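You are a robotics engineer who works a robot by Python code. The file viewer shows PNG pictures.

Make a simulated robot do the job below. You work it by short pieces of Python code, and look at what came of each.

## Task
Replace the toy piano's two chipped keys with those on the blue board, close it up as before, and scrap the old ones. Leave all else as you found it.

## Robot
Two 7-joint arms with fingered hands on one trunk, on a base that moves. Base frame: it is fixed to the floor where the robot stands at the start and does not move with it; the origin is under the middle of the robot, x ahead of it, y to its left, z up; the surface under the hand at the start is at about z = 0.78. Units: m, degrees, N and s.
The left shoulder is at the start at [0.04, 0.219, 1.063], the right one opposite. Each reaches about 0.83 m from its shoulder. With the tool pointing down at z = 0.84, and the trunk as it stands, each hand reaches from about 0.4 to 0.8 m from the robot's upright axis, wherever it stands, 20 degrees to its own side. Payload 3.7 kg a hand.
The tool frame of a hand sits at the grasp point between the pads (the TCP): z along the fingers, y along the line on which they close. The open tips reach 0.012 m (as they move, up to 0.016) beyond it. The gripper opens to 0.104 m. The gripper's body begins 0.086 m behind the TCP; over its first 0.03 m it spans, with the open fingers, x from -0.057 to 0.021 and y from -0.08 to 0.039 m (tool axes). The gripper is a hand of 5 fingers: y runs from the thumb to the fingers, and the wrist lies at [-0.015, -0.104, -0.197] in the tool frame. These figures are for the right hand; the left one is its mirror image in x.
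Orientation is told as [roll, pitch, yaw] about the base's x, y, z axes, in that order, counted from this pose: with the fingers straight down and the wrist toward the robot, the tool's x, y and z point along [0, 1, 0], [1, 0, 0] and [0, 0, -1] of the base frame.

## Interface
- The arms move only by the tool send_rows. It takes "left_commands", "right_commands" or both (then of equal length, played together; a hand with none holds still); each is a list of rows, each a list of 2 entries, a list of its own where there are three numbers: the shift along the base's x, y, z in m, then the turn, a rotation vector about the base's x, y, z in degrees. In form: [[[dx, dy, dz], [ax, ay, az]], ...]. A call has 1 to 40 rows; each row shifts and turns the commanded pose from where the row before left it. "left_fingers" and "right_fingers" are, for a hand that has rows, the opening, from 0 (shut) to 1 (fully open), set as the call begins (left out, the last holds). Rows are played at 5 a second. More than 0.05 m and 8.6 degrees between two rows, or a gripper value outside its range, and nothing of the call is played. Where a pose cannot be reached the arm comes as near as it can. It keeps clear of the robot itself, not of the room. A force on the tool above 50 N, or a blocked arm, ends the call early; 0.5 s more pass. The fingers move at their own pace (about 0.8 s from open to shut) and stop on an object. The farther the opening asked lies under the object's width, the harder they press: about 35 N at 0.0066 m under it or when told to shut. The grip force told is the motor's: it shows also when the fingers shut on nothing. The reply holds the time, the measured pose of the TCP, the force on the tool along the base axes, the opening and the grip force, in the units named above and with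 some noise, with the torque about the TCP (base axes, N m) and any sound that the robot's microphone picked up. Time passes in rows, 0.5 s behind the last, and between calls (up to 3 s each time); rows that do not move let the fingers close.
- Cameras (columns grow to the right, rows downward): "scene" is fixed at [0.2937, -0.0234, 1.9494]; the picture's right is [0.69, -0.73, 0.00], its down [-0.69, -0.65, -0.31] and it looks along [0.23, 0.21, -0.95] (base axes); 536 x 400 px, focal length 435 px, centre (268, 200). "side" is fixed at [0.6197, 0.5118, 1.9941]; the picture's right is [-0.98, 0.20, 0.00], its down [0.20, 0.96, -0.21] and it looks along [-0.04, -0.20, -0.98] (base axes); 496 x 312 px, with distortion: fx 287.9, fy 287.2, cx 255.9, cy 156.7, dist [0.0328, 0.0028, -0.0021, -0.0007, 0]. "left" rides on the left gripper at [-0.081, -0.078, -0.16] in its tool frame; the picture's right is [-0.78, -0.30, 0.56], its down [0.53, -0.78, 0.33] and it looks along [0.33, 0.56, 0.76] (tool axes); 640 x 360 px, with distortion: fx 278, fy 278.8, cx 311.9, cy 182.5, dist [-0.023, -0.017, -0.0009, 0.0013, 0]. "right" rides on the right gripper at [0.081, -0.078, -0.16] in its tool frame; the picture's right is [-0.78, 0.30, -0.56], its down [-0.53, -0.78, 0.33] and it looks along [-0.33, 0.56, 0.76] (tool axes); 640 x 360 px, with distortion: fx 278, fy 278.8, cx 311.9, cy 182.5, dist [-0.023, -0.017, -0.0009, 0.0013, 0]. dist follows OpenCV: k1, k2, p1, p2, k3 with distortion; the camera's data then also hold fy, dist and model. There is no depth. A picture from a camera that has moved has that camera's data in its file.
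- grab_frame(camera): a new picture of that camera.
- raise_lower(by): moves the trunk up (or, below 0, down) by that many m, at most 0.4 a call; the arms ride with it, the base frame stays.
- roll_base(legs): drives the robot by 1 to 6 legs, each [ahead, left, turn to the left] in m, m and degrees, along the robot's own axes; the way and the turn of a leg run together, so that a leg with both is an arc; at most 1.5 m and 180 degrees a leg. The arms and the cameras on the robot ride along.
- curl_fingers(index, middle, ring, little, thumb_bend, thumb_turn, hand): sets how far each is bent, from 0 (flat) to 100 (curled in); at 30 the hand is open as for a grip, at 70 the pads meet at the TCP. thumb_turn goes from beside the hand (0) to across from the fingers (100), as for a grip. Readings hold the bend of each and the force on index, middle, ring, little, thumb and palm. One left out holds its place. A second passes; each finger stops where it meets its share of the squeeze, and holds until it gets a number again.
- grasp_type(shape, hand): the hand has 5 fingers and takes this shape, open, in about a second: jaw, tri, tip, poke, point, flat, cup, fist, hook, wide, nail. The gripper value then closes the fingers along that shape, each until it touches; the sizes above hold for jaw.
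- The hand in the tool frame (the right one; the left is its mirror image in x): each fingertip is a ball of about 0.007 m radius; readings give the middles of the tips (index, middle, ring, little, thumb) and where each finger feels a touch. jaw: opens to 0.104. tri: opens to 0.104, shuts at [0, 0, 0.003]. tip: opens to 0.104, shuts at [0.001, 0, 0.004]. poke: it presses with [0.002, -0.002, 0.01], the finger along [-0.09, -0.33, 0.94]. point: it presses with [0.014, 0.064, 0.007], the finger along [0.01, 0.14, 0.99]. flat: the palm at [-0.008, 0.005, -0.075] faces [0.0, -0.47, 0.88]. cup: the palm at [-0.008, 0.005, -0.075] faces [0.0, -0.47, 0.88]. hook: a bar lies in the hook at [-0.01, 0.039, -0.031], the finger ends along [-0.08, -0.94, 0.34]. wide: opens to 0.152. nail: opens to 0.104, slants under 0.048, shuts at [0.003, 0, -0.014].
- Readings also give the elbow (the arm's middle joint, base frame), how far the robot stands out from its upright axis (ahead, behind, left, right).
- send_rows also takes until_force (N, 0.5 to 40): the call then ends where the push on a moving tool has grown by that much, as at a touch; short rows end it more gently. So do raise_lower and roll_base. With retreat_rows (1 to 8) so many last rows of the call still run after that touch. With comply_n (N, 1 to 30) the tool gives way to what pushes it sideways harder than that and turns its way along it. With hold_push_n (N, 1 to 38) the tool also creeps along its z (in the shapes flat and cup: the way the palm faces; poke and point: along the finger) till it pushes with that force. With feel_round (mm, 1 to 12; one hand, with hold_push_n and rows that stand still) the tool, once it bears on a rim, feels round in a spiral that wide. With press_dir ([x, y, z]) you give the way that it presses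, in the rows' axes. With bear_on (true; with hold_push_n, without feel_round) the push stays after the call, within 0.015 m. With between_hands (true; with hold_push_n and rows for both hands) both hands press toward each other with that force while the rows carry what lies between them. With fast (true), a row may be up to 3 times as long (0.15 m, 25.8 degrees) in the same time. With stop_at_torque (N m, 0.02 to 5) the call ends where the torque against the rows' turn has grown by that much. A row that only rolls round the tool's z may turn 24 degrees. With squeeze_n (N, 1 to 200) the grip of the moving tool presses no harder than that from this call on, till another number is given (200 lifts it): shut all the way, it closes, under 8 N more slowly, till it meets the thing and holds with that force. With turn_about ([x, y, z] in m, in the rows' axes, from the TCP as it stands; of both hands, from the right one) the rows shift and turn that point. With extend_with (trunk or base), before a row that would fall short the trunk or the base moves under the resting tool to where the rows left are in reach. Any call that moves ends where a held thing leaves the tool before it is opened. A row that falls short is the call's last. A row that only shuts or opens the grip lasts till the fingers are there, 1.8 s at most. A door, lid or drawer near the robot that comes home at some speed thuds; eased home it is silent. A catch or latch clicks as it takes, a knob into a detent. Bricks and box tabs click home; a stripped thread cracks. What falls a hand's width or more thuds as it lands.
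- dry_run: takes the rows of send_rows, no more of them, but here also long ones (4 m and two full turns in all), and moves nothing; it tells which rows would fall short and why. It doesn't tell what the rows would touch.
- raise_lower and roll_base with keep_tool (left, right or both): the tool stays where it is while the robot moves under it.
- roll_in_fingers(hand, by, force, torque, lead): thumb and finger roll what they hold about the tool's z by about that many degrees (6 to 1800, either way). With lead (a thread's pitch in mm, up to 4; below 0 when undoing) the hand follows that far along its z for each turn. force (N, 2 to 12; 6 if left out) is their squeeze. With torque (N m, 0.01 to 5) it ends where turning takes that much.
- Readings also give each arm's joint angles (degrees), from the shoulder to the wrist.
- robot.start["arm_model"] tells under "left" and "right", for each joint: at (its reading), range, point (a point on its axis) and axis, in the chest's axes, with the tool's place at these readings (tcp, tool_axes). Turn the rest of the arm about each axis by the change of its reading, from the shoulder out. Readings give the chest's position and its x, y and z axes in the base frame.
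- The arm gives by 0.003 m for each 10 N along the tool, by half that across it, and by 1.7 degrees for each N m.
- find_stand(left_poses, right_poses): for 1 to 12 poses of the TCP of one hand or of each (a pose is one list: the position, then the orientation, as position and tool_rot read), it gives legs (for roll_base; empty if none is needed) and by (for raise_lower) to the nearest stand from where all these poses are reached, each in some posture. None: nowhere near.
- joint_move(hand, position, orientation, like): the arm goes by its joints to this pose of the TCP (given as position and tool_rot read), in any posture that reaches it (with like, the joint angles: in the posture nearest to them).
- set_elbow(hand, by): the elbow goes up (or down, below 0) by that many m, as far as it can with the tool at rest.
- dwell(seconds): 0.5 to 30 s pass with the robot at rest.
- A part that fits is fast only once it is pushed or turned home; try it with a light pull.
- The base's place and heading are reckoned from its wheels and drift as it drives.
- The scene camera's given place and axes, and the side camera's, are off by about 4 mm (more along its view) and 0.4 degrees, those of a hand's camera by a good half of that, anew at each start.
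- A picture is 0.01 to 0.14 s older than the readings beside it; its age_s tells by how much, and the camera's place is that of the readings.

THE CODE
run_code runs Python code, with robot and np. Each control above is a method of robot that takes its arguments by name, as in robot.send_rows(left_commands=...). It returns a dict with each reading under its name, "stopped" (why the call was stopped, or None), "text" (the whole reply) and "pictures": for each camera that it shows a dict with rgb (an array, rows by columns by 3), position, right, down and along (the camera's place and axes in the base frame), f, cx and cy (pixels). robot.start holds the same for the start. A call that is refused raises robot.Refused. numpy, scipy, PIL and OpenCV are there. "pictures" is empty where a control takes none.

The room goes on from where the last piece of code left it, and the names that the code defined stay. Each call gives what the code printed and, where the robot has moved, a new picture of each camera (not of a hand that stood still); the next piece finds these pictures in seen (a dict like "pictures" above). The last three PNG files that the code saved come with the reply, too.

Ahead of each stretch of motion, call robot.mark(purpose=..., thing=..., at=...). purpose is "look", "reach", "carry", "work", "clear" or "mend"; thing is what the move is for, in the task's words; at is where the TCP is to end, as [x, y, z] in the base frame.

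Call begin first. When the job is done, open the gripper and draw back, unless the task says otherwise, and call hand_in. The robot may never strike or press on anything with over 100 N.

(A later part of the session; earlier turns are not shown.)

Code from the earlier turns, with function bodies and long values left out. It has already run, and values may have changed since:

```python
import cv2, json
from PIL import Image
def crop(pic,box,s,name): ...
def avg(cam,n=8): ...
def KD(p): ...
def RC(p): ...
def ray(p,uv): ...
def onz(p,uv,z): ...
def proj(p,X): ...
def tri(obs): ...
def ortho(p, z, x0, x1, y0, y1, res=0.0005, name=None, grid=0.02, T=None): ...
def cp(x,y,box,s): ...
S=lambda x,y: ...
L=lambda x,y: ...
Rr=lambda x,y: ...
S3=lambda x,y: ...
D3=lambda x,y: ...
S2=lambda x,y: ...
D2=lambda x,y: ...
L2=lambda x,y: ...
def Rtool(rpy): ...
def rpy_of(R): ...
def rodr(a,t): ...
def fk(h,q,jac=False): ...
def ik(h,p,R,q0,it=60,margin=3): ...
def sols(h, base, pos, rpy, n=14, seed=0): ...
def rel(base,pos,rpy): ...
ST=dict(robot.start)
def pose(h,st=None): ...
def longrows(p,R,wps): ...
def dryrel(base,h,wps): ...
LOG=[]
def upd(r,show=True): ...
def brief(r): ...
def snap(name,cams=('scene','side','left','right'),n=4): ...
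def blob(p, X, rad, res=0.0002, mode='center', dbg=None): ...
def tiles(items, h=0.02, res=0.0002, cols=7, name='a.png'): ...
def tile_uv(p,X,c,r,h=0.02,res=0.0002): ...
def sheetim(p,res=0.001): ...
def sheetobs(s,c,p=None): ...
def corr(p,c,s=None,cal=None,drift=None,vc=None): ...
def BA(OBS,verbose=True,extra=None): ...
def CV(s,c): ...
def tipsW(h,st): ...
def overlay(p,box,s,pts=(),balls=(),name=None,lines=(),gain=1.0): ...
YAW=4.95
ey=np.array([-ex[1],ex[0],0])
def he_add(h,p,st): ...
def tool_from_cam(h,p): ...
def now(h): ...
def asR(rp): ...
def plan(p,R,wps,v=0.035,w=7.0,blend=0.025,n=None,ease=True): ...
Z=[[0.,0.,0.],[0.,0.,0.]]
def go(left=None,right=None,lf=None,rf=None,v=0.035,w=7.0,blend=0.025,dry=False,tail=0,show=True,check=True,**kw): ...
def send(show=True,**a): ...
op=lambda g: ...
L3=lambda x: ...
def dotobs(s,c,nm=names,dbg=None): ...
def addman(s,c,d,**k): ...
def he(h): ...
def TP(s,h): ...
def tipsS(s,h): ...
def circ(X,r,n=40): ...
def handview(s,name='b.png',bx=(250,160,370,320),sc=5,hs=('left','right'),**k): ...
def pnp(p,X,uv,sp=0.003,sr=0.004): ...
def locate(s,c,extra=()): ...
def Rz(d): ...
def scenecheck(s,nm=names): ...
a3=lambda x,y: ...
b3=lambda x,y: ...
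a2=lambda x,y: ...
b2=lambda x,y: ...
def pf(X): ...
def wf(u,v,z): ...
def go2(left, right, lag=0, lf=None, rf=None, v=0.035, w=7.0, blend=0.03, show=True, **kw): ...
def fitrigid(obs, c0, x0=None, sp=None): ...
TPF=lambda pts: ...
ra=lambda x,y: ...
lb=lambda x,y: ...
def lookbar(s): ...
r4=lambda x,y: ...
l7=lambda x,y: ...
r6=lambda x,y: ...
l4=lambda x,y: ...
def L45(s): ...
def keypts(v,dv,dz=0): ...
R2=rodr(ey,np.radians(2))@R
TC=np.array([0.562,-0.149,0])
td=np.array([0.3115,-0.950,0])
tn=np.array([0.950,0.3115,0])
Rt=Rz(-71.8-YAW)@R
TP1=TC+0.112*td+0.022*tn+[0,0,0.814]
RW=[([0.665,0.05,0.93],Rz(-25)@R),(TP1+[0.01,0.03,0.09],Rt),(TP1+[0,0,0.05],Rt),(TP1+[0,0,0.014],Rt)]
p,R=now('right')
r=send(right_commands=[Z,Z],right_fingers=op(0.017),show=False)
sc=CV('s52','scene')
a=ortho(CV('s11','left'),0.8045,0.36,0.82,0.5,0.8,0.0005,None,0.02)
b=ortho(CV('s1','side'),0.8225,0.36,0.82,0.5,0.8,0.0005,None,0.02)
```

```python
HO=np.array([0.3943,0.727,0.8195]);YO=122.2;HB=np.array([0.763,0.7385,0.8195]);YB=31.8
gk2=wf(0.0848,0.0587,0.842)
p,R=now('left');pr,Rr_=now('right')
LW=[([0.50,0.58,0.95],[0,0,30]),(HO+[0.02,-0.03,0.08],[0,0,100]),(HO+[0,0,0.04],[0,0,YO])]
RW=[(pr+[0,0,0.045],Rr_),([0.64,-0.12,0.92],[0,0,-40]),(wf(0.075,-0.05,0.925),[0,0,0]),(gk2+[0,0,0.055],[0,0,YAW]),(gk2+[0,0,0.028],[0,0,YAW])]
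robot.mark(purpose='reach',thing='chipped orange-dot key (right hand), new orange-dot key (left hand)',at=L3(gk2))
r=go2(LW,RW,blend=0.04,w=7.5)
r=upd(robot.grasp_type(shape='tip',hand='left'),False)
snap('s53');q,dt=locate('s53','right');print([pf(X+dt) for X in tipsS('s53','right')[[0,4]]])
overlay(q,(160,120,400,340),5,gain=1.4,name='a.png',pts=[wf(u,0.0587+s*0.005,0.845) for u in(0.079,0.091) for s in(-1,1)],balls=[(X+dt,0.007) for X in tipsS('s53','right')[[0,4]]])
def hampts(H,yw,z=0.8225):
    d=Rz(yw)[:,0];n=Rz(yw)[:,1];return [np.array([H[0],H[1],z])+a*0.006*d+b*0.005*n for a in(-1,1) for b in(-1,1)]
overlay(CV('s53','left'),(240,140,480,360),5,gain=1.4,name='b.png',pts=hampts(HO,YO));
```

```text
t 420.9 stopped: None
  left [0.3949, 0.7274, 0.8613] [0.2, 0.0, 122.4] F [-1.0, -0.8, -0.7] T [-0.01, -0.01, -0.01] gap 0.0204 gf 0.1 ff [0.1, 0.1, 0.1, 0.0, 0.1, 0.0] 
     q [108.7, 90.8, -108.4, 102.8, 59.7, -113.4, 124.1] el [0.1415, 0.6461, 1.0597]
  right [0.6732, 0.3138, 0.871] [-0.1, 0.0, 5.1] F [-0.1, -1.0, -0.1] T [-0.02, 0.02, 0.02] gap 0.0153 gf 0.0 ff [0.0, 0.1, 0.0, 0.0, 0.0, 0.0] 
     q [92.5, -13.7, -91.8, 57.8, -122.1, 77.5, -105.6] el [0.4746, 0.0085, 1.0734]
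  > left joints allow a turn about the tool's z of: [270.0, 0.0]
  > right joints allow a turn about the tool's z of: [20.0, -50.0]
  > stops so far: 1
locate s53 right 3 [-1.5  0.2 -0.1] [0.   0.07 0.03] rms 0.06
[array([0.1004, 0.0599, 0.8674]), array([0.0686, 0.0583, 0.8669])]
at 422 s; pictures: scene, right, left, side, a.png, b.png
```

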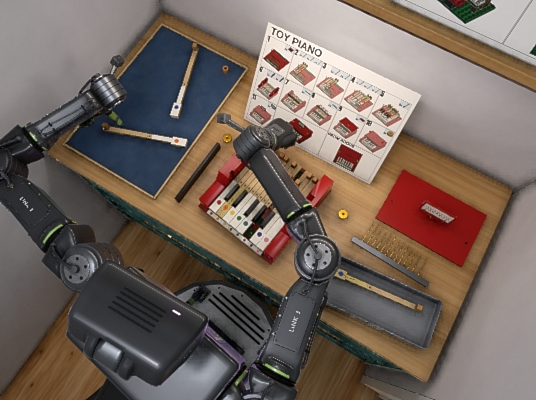

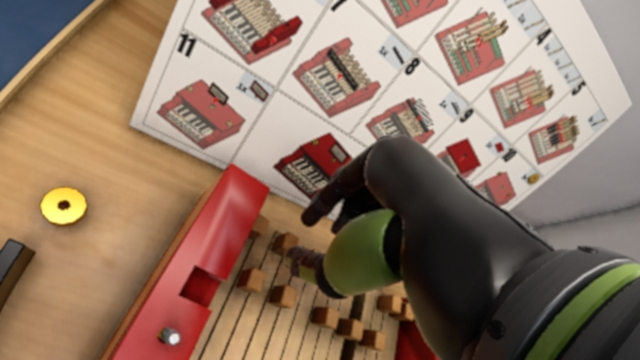

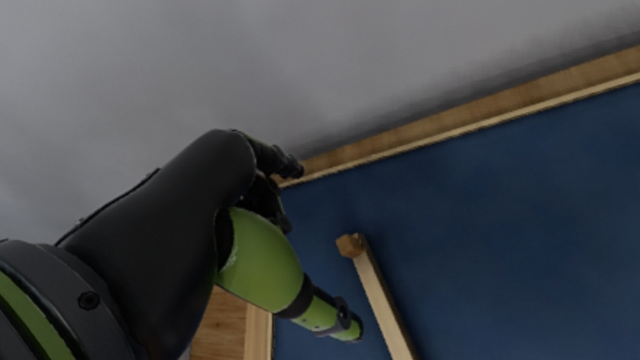

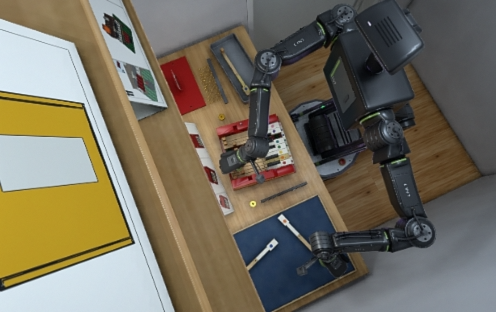

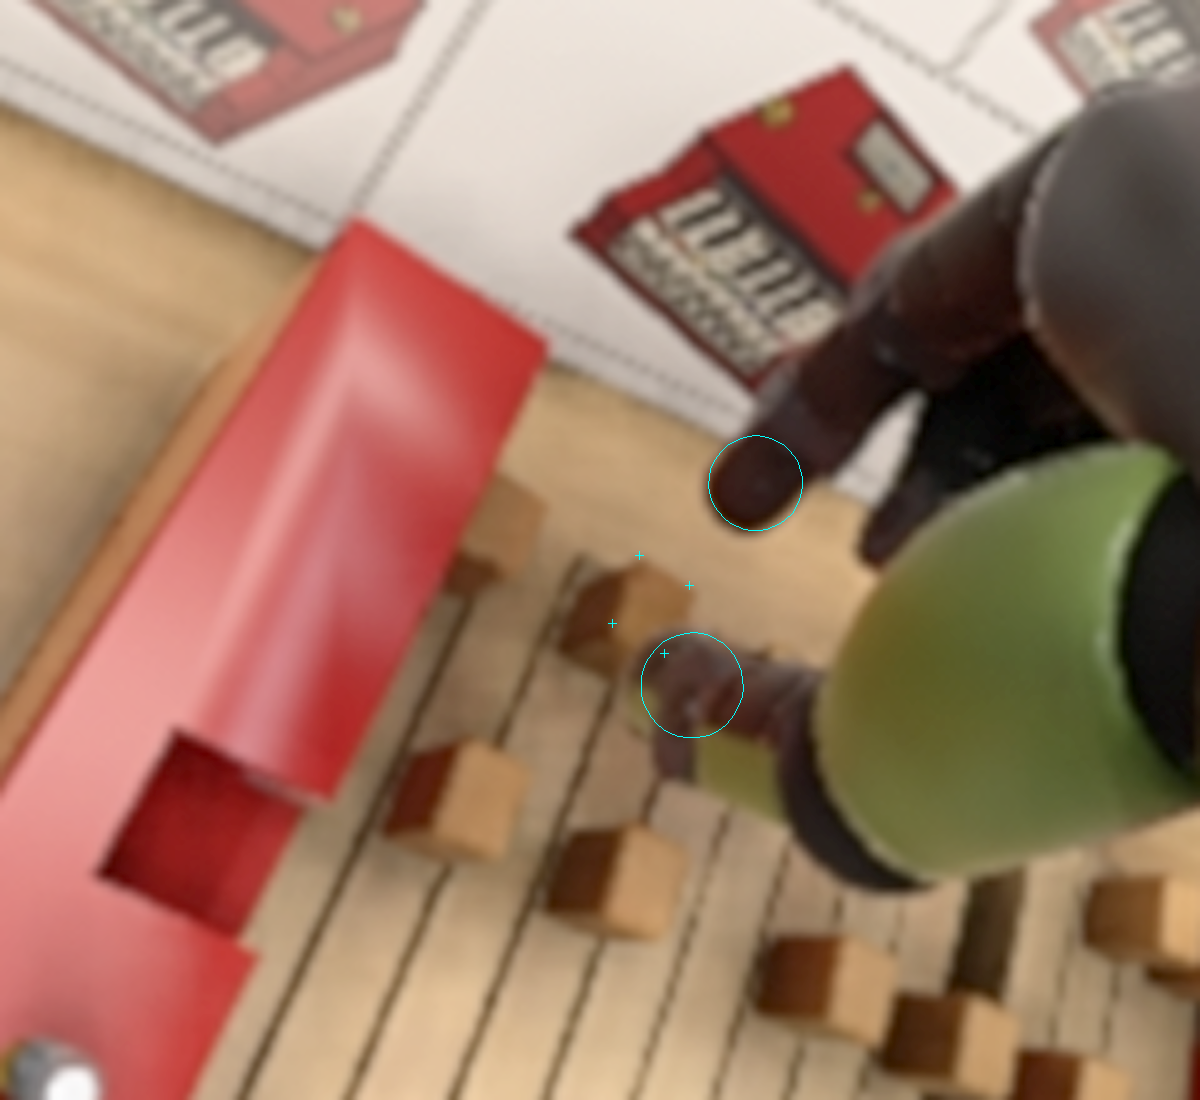

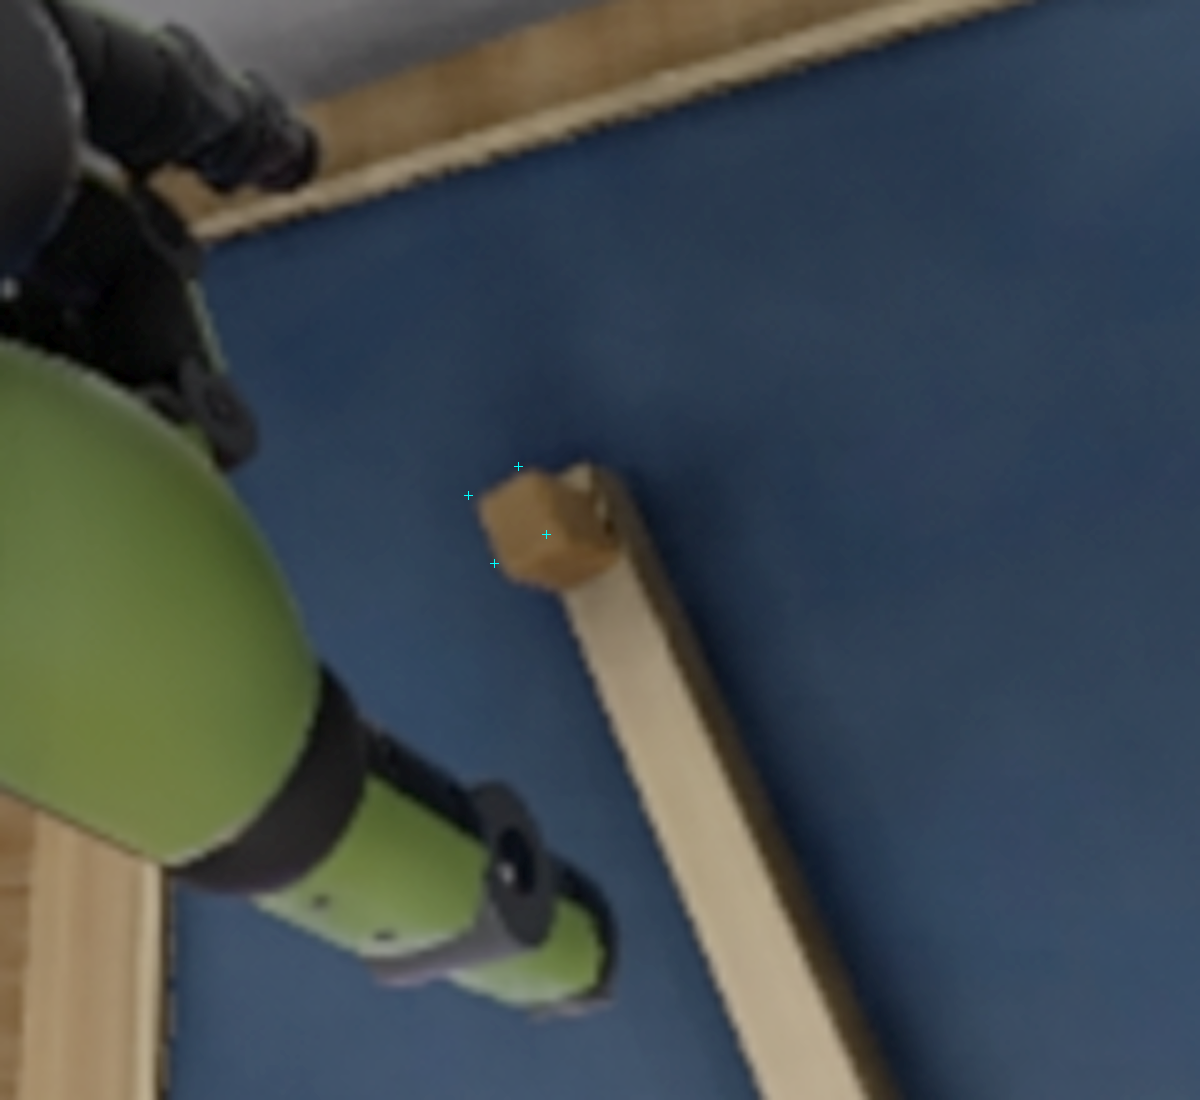

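```python
qL=CV('s53','left');uvA=[cp(x,y,(240,140),5) for x,y in[(478,502),(533,469),(561,540),(503,572)]]
hc=np.mean([onz(qL,u,0.8225) for u in uvA],0);print('left sees block at',hc)
hr=np.mean([onz(q,cp(x,y,(160,120),5),0.845) for x,y in[(640,562),(692,596),(615,630),(667,662)]],0);print('right sees block at',pf(hr))
tR=np.array([hr[0],hr[1],0.842])-dt;tL=np.array([hc[0],hc[1],0.821])
r=go(left=[(tL,[0,0,YO])],right=[(tR,[0,0,YAW])],lf=op(0.017),v=0.007,until_force=3)
snap('s54',('left','right'));q,dt=locate('s54','right');print([pf(X+dt) for X in tipsS('s54','right')[[0,4]]],TP('s54','left')[0])
a=overlay(CV('s54','left'),(260,170,370,310),6,gain=1.6,pts=hampts(hc,YO),balls=[(X,0.007) for X in tipsS('s54','left')[[0,4]]])
b=overlay(q,(255,170,365,310),6,gain=1.6,pts=hampts(hr,YAW,0.845),balls=[(X+dt,0.007) for X in tipsS('s54','right')[[0,4]]])
Image.fromarray(np.hstack([a,b])).save('a.png')
```

```text
left sees block at [0.3966 0.7263 0.8225]
right sees block at [0.084  0.0578 0.845 ]
t 424.6 stopped: stopped in row 8 (left hand): the force on the tool changed by as much as was asked; the commanded pose now lies on the row's line, as far along as the tool got
  left [0.3971, 0.7279, 0.8262] [0.2, -0.1, 122.4] F [-0.4, 0.9, -0.3] T [0.01, 0.03, 0.03] gap 0.0171 gf 9.7 ff [6.4, 0.0, 0.1, 0.1, 6.2, 0.1] 
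     q [104.3, 90.0, -110.7, 101.9, 59.8, -107.6, 127.5] el [0.1478, 0.6491, 1.0597]
  right [0.6731, 0.3133, 0.8444] [-0.1, 0.0, 5.1] F [0.3, 0.4, 0.1] T [-0.01, 0.0, 0.04] gap 0.0153 gf 0.0 ff [0.0, 0.0, 0.0, 0.0, 0.0, 0.0] 
     q [90.1, -13.7, -93.9, 57.9, -123.6, 75.5, -104.0] el [0.4748, 0.0078, 1.06]
  > left_touch: [[-0.0013, 0.0065, 0.0032], -, -, -, [-0.0013, -0.008, 0.002]]
  > left joints allow a turn about the tool's z of: [270.0, -60.0]
  > right joints allow a turn about the tool's z of: [20.0, -50.0]
  > stops so far: 1
  > stopped in row 8 (left hand): the force on the tool changed by as much as was asked; the commanded pose now lies on the row's line, as far along as the tool got
locate s54 right 3 [-1.7  0.1 -0.2] [ 0.02  0.04 -0.04] rms 0.04
[array([0.1   , 0.0596, 0.841 ]), array([0.0682, 0.058 , 0.8405])] [0.3964 0.7266 0.8237]
at 425 s; pictures: scene, right, left, side, a.png
```

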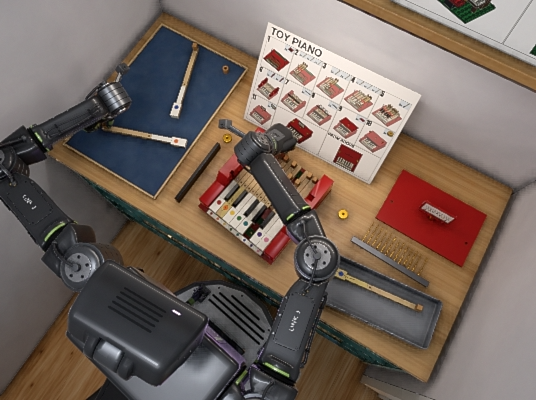

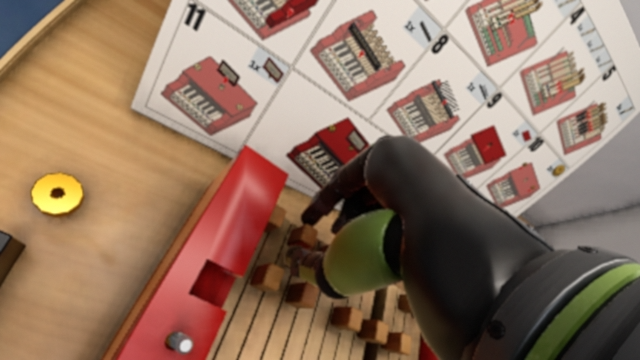

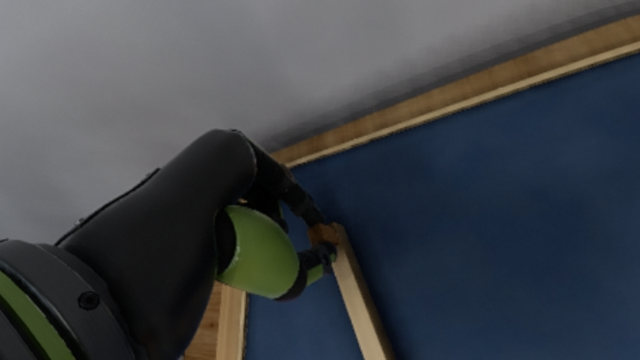

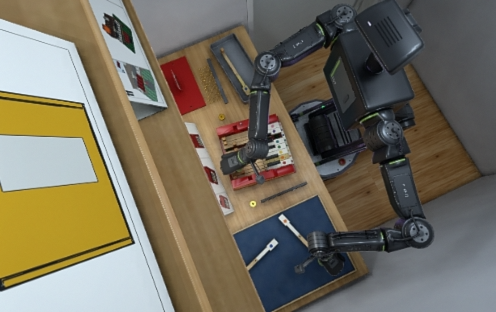

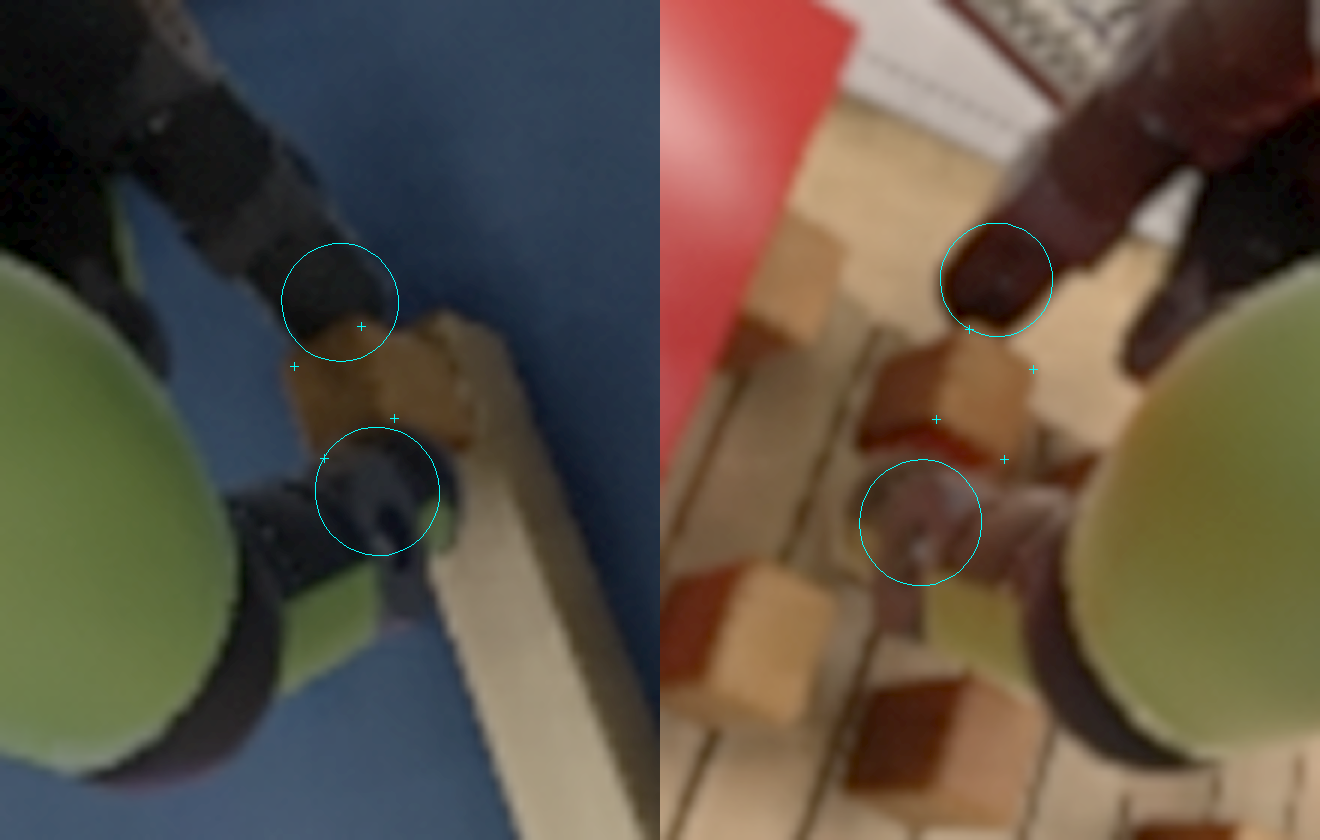

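```python
print(ST['left_fingertips'])
p,R=now('left');pr,Rr_=now('right')
r=send(left_commands=[Z],left_fingers=op(0.026),show=False);print(r['left_fingertips'],r['left_finger forces'])
r=go(left=[(p+[0,0,-0.0045],R)],right=[(pr-0.0006*ey+[0,0,-0.0027],Rr_)],v=0.002,show=False);print(r['left_fingertips'],r['left_finger forces'],r['left_contact_force'])
snap('s55',('left','right'));print(TP('s55','left')[0])
a=overlay(CV('s55','left'),(260,170,370,310),6,gain=1.8,pts=hampts(hc,YO),balls=[(X,0.007) for X in tipsS('s55','left')[[0,4]]])
b=overlay(CV('s55','right'),(255,170,365,310),6,gain=1.6,balls=[(X,0.007) for X in tipsS('s55','right')[[0,4]]])
Image.fromarray(np.hstack([a,b])).save('a.png')
```

```text
[[-0.0025, 0.0109, 0.0033], [0.0085, -0.0033, -0.0535], [0.026, -0.0065, -0.061], [0.0366, -0.0075, -0.067], [0.0006, -0.0124, 0.0023]]
[[-0.0003, 0.0189, 0.004], [0.0082, -0.004, -0.0479], [0.0243, -0.007, -0.0568], [0.0358, -0.0081, -0.0623], [0.0, -0.0189, 0.0027]] [0.1, 0.0, 0.1, 0.1, 0.0, 0.0]
[[0.0003, 0.0203, 0.0039], [0.0079, -0.0022, -0.047], [0.0255, -0.0069, -0.0558], [0.0358, -0.0081, -0.0623], [0.0001, -0.0213, 0.0029]] [0.0, 0.0, 0.0, 0.1, 0.1, 0.1] [1.0, -0.9, 0.2]
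[0.397  0.7257 0.8197]
at 427 s; pictures: scene, left, side, a.png
```

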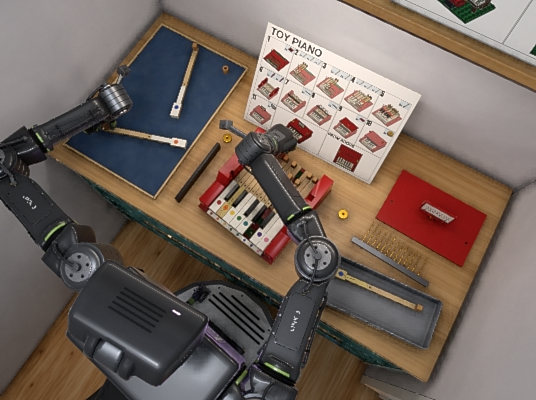

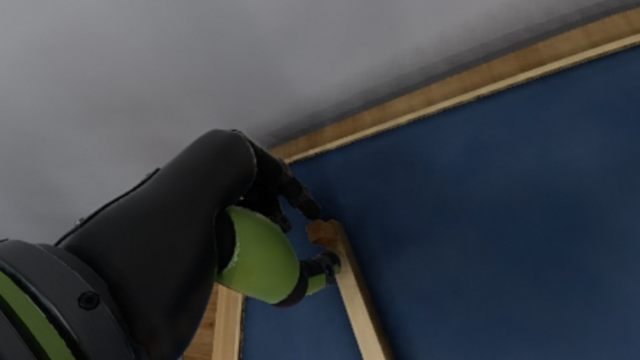

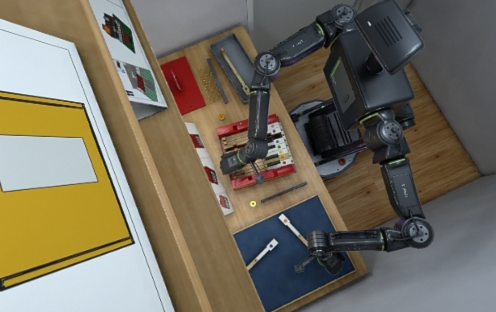

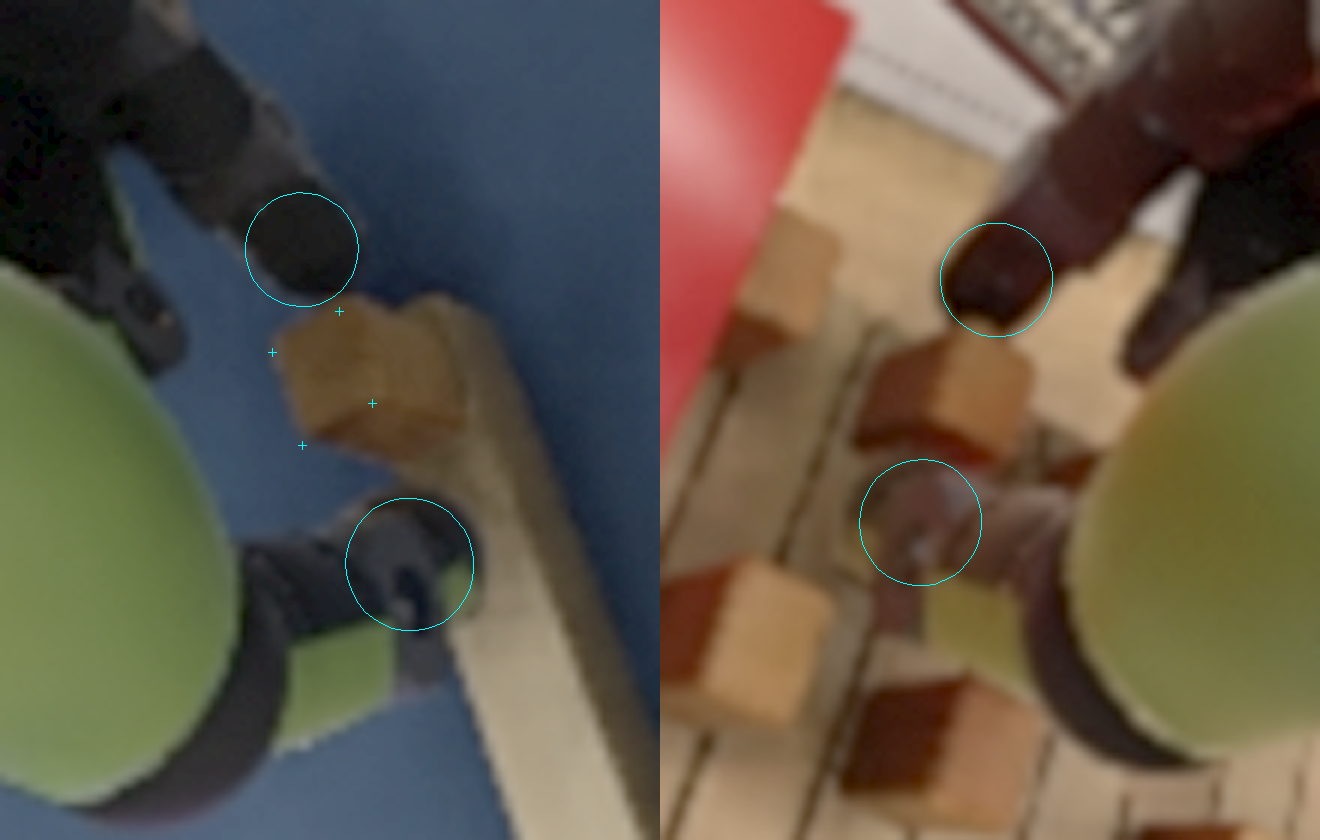

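```python
qL=CV('s55','left');hc2=np.mean([onz(qL,cp(x,y,(260,170),6),0.8225) for x,y in[(277,335),(350,291),(385,388),(308,432)]],0)
p,R=now('left');print('block in tool',R.T@(hc2-p))
d=R.T@(hc2-p);r=go(left=[(p+R@np.array([d[0]+0.0006,d[1],0]),R)],show=False)
r=send(left_commands=[Z,Z],right_commands=[Z,Z],left_fingers=0.0,right_fingers=0.0,squeeze_n=18);print(r['left_fingertips'],r['right_fingertips'])
snap('s56',('left','right'))
p,R=now('left');pr,Rr_=now('right');R2=rodr(ey,np.radians(2.3))@Rr_;RL2=rodr(Rz(YO)[:,1],np.radians(2.3))@R
robot.mark(purpose='carry',thing='chipped orange-dot key (to the scrap tray)',at=L3(TC+0.112*td-0.022*tn+[0,0,0.815]))
r=go(left=[(p+[0,0,0.036],RL2)],right=[(pr+[0,0,0.036],R2)],v=0.004,until_force=5,tail=1);print(r['left_fingertips'],r['right_fingertips'])
snap('s57')
a=ortho(CV('s57','side'),0.863,-0.17,0.12,-0.135,0.135,0.0004,None,0.02,T=TPF);b=ortho(CV('s57','scene'),0.863,-0.17,0.12,-0.135,0.135,0.0004,None,0.02,T=TPF)
Image.fromarray(np.hstack([a,b])).save('a.png')
a=ortho(CV('s57','side'),0.8405,0.36,0.56,0.5,0.8,0.0005,None,0.02);b=ortho(CV('s57','scene'),0.8405,0.36,0.56,0.5,0.8,0.0005,None,0.02)
Image.fromarray(np.hstack([a,b])).save('b.png')
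```

```text
block in tool [-0.0017  0.0018 -0.0028]
t 429.5 stopped: None
  left [0.3967, 0.7272, 0.8209] [0.0, -0.1, 122.4] F [-0.6, 0.4, 0.0] T [0.02, 0.02, 0.01] gap 0.01 gf 18.3 ff [17.1, 0.0, 0.0, 0.0, 17.1, 0.0] 
     q [103.6, 90.0, -110.9, 101.9, 59.8, -106.9, 128.0] el [0.1478, 0.6485, 1.0587]
  right [0.6742, 0.3132, 0.8416] [-0.1, 0.0, 5.1] F [-1.2, 0.4, -0.4] T [-0.01, -0.03, 0.0] gap 0.0093 gf 17.8 ff [16.1, 0.1, 0.0, 0.0, 17.2, 0.0] 
     q [89.9, -13.4, -94.1, 58.0, -123.8, 75.2, -103.9] el [0.4737, 0.0064, 1.0567]
  > left_mean force: [0.09, -0.05, -0.15]
  > left_touch: [[-0.0009, 0.0042, 0.0043], -, -, -, [-0.0004, -0.0087, 0.002]]
  > right_mean force: [-0.92, -0.05, 0.14]
  > right_touch: [[0.001, 0.0072, 0.0047], -, -, -, [0.0002, -0.0074, 0.0038]]
  > left joints allow a turn about the tool's z of: [270.0, -60.0]
  > right joints allow a turn about the tool's z of: [20.0, -50.0]
  > stops so far: 1
[[0.0001, 0.0091, 0.0032], [0.0079, -0.0035, -0.0549], [0.0253, -0.0072, -0.0614], [0.0359, -0.0077, -0.0675], [-0.0002, -0.0143, 0.001]] [[0.0007, 0.0109, 0.0041], [-0.0081, -0.0032, -0.0554], [-0.0252, -0.0068, -0.0636], [-0.036, -0.0069, -0.0692], [0.0001, -0.0121, 0.0026]]
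t 432.6 stopped: None
  left [0.3959, 0.7294, 0.8562] [0.0, 1.8, 122.3] F [-0.2, 0.3, -0.2] T [0.02, 0.03, 0.02] gap 0.0099 gf 17.8 ff [17.0, 0.1, 0.0, 0.1, 17.0, 0.0] 
     q [106.4, 91.4, -106.2, 101.9, 60.8, -111.6, 123.5] el [0.1422, 0.6478, 1.0593]
  right [0.6731, 0.3105, 0.8786] [-0.1, 2.0, 5.0] F [-1.3, -0.6, -0.2] T [0.01, -0.01, 0.0] gap 0.0077 gf 17.6 ff [15.9, 0.1, 0.0, 0.1, 15.9, 0.1] 
     q [93.4, -13.9, -90.9, 56.0, -119.4, 78.2, -107.9] el [0.4754, 0.0124, 1.0787]
  > left_touch: [[-0.0012, 0.0047, 0.0032], -, -, -, [0.0007, -0.009, 0.0021]]
  > right_touch: [[0.0017, 0.0073, 0.0044], -, -, -, [-0.0002, -0.0064, 0.0023]]
  > left joints allow a turn about the tool's z of: [260.0, -60.0]
  > right joints allow a turn about the tool's z of: [20.0, -50.0]
  > stops so far: 1
[[-0.0013, 0.0085, 0.0031], [0.0079, -0.002, -0.059], [0.0247, -0.0052, -0.0653], [0.0366, -0.0054, -0.0707], [-0.0002, -0.0143, 0.001]] [[0.0017, 0.0108, 0.0038], [-0.0078, -0.0022, -0.0585], [-0.024, -0.0036, -0.0655], [-0.037, -0.0056, -0.0707], [0.0001, -0.0121, 0.0026]]
at 433 s; pictures: scene, right, left, side, a.png, b.png
```

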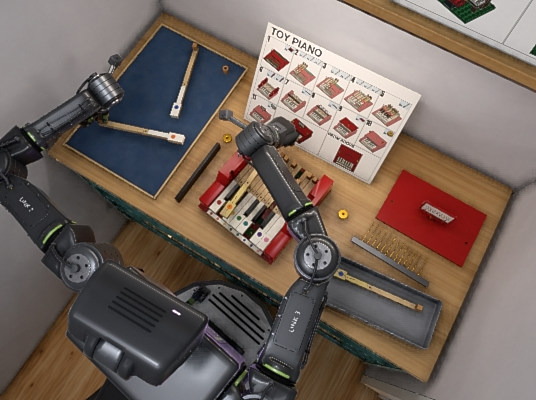

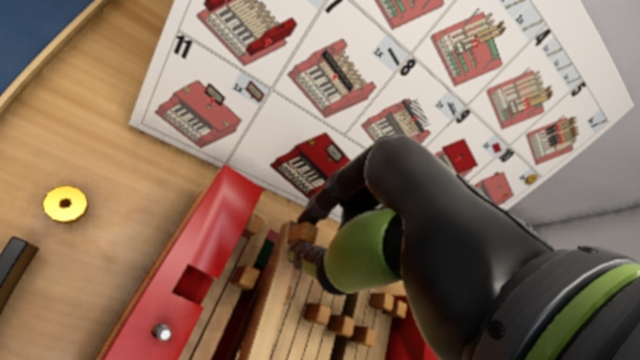

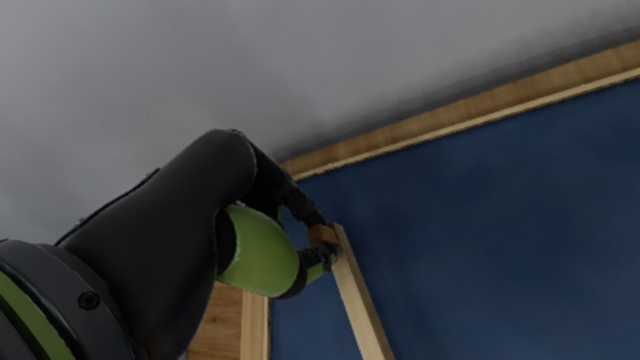

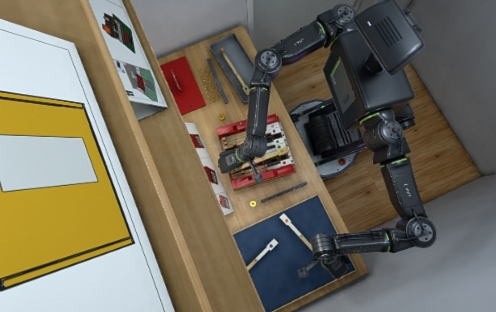

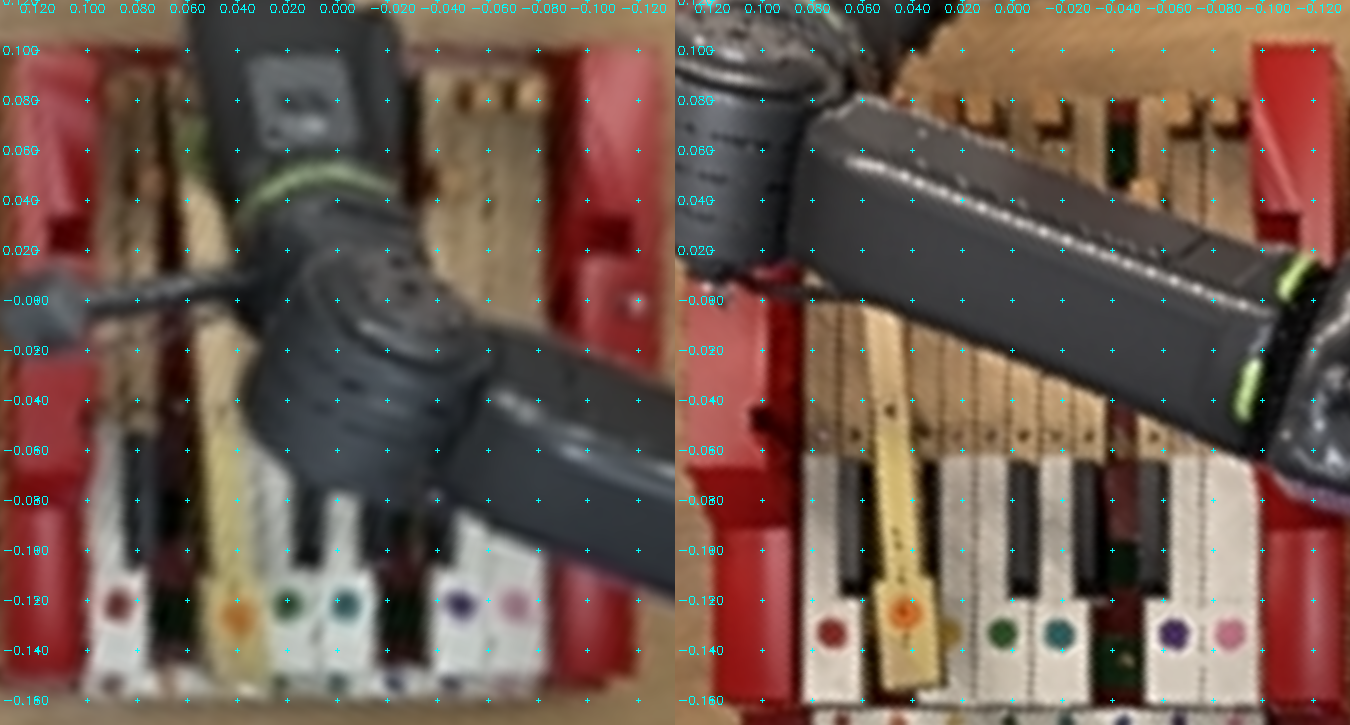

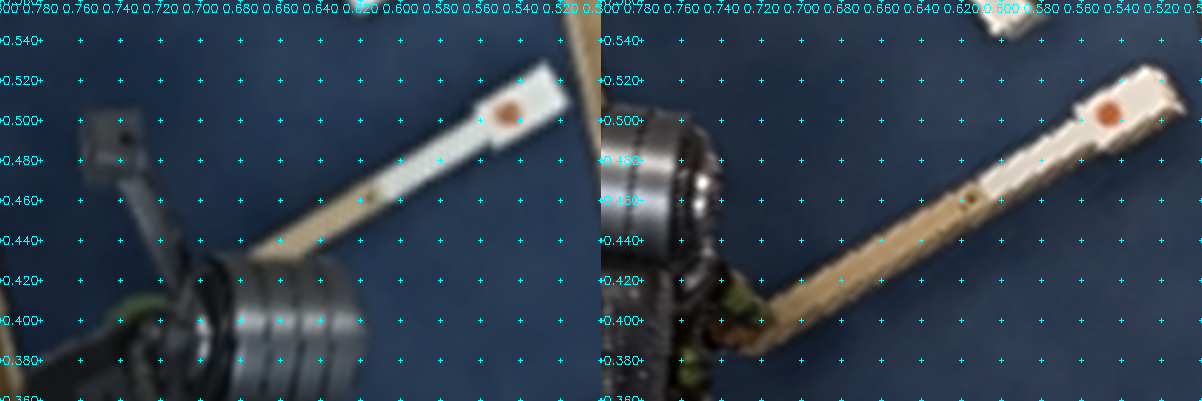

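```python
import inspect
s=snap('s58')
Image.fromarray(cv2.resize(s['scene']['rgb'],None,fx=2,fy=2,interpolation=cv2.INTER_CUBIC)).save('a.png')
Image.fromarray(cv2.resize(s['side']['rgb'],None,fx=2.2,fy=2.2,interpolation=cv2.INTER_CUBIC)).save('b.png')
Image.fromarray(np.vstack([s['left']['rgb'],s['right']['rgb']])).save('c.png')
print(now('right')[0],rpy_of(now('right')[1]),now('left')[0],rpy_of(now('left')[1]))
print(LOG[-1])
```

```text
[0.6734 0.3105 0.8781] [0.0012 1.9384 4.929 ] [0.3957 0.7276 0.8543] [  0.0067   1.7289 122.415 ]
clock: 432.6
left_position: [0.3959, 0.7294, 0.8562]
left_tool_rot: [0.0, 1.8, 122.3]
left_contact_force: [-0.2, 0.3, -0.2]
left_torque: [0.02, 0.03, 0.02]
left_finger_gap: 0.0099
left_gripper_force: 17.8
left_shape: tip
left_bend: [69.0, 100.0, 100.0, 100.0, 64.0, 100.0]
left_finger forces: [17.0, 0.1, 0.0, 0.1, 17.0, 0.0]
left_fingertips: [[-0.0013, 0.0085, 0.0031], [0.0079, -0.002, -0.059], [0.0247, -0.0052, -0.0653], [0.0366, -0.0054, -0.0707], [-0.0002, -0.0143, 0.001]]
left_touch: [[-0.0012, 0.0047, 0.0032], -, -, -, [0.0007, -0.009, 0.0021]]
left_joint angles: [106.4, 91.4, -106.2, 101.9, 60.8, -111.6, 123.5]
left_elbow: [0.1422, 0.6478, 1.0593]
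right_position: [0.6731, 0.3105, 0.8786]
right_tool_rot: [-0.1, 2.0, 5.0]
right_contact_force: [-1.3, -0.6, -0.2]
right_torque: [0.01, -0.01, 0.0]
right_finger_gap: 0.0077
right_gripper_force: 17.6
right_shape: tip
right_bend: [67.0, 100.0, 100.0, 100.0, 67.0, 100.0]
right_finger forces: [15.9, 0.1, 0.0, 0.1, 15.9, 0.1]
right_fingertips: [[0.0017, 0.0108, 0.0038], [-0.0078, -0.0022, -0.0585], [-0.024, -0.0036, -0.0655], [-0.037, -0.0056, -0.0707], [0.0001, -0.0121, 0.0026]]
right_touch: [[0.0017, 0.0073, 0.0044], -, -, -, [-0.0002, -0.0064, 0.0023]]
right_joint angles: [93.4, -13.9, -90.9, 56.0, -119.4, 78.2, -107.9]
right_elbow: [0.4754, 0.0124, 1.0787]
left joints allow a turn about the tool's z of: [260.0, -60.0]
right joints allow a turn about the tool's z of: [20.0, -50.0]
trunk travel left (down, up): [-0.297, 0.174]
robot x, y, heading: [0.1218, 0.1073, 3.7]
stands out: [0.607, 0.4, 0.645, 0.281]
chest position: [0.1255, 0.1129, 1.0591]
chest axes: [[0.9978, 0.0664, -0.0013], [-0.0664, 0.9978, -0.0032], [0.0011, 0.0033, 1.0]]
stops so far: 1
at 433 s; pictures: a.png, b.png, c.png
```

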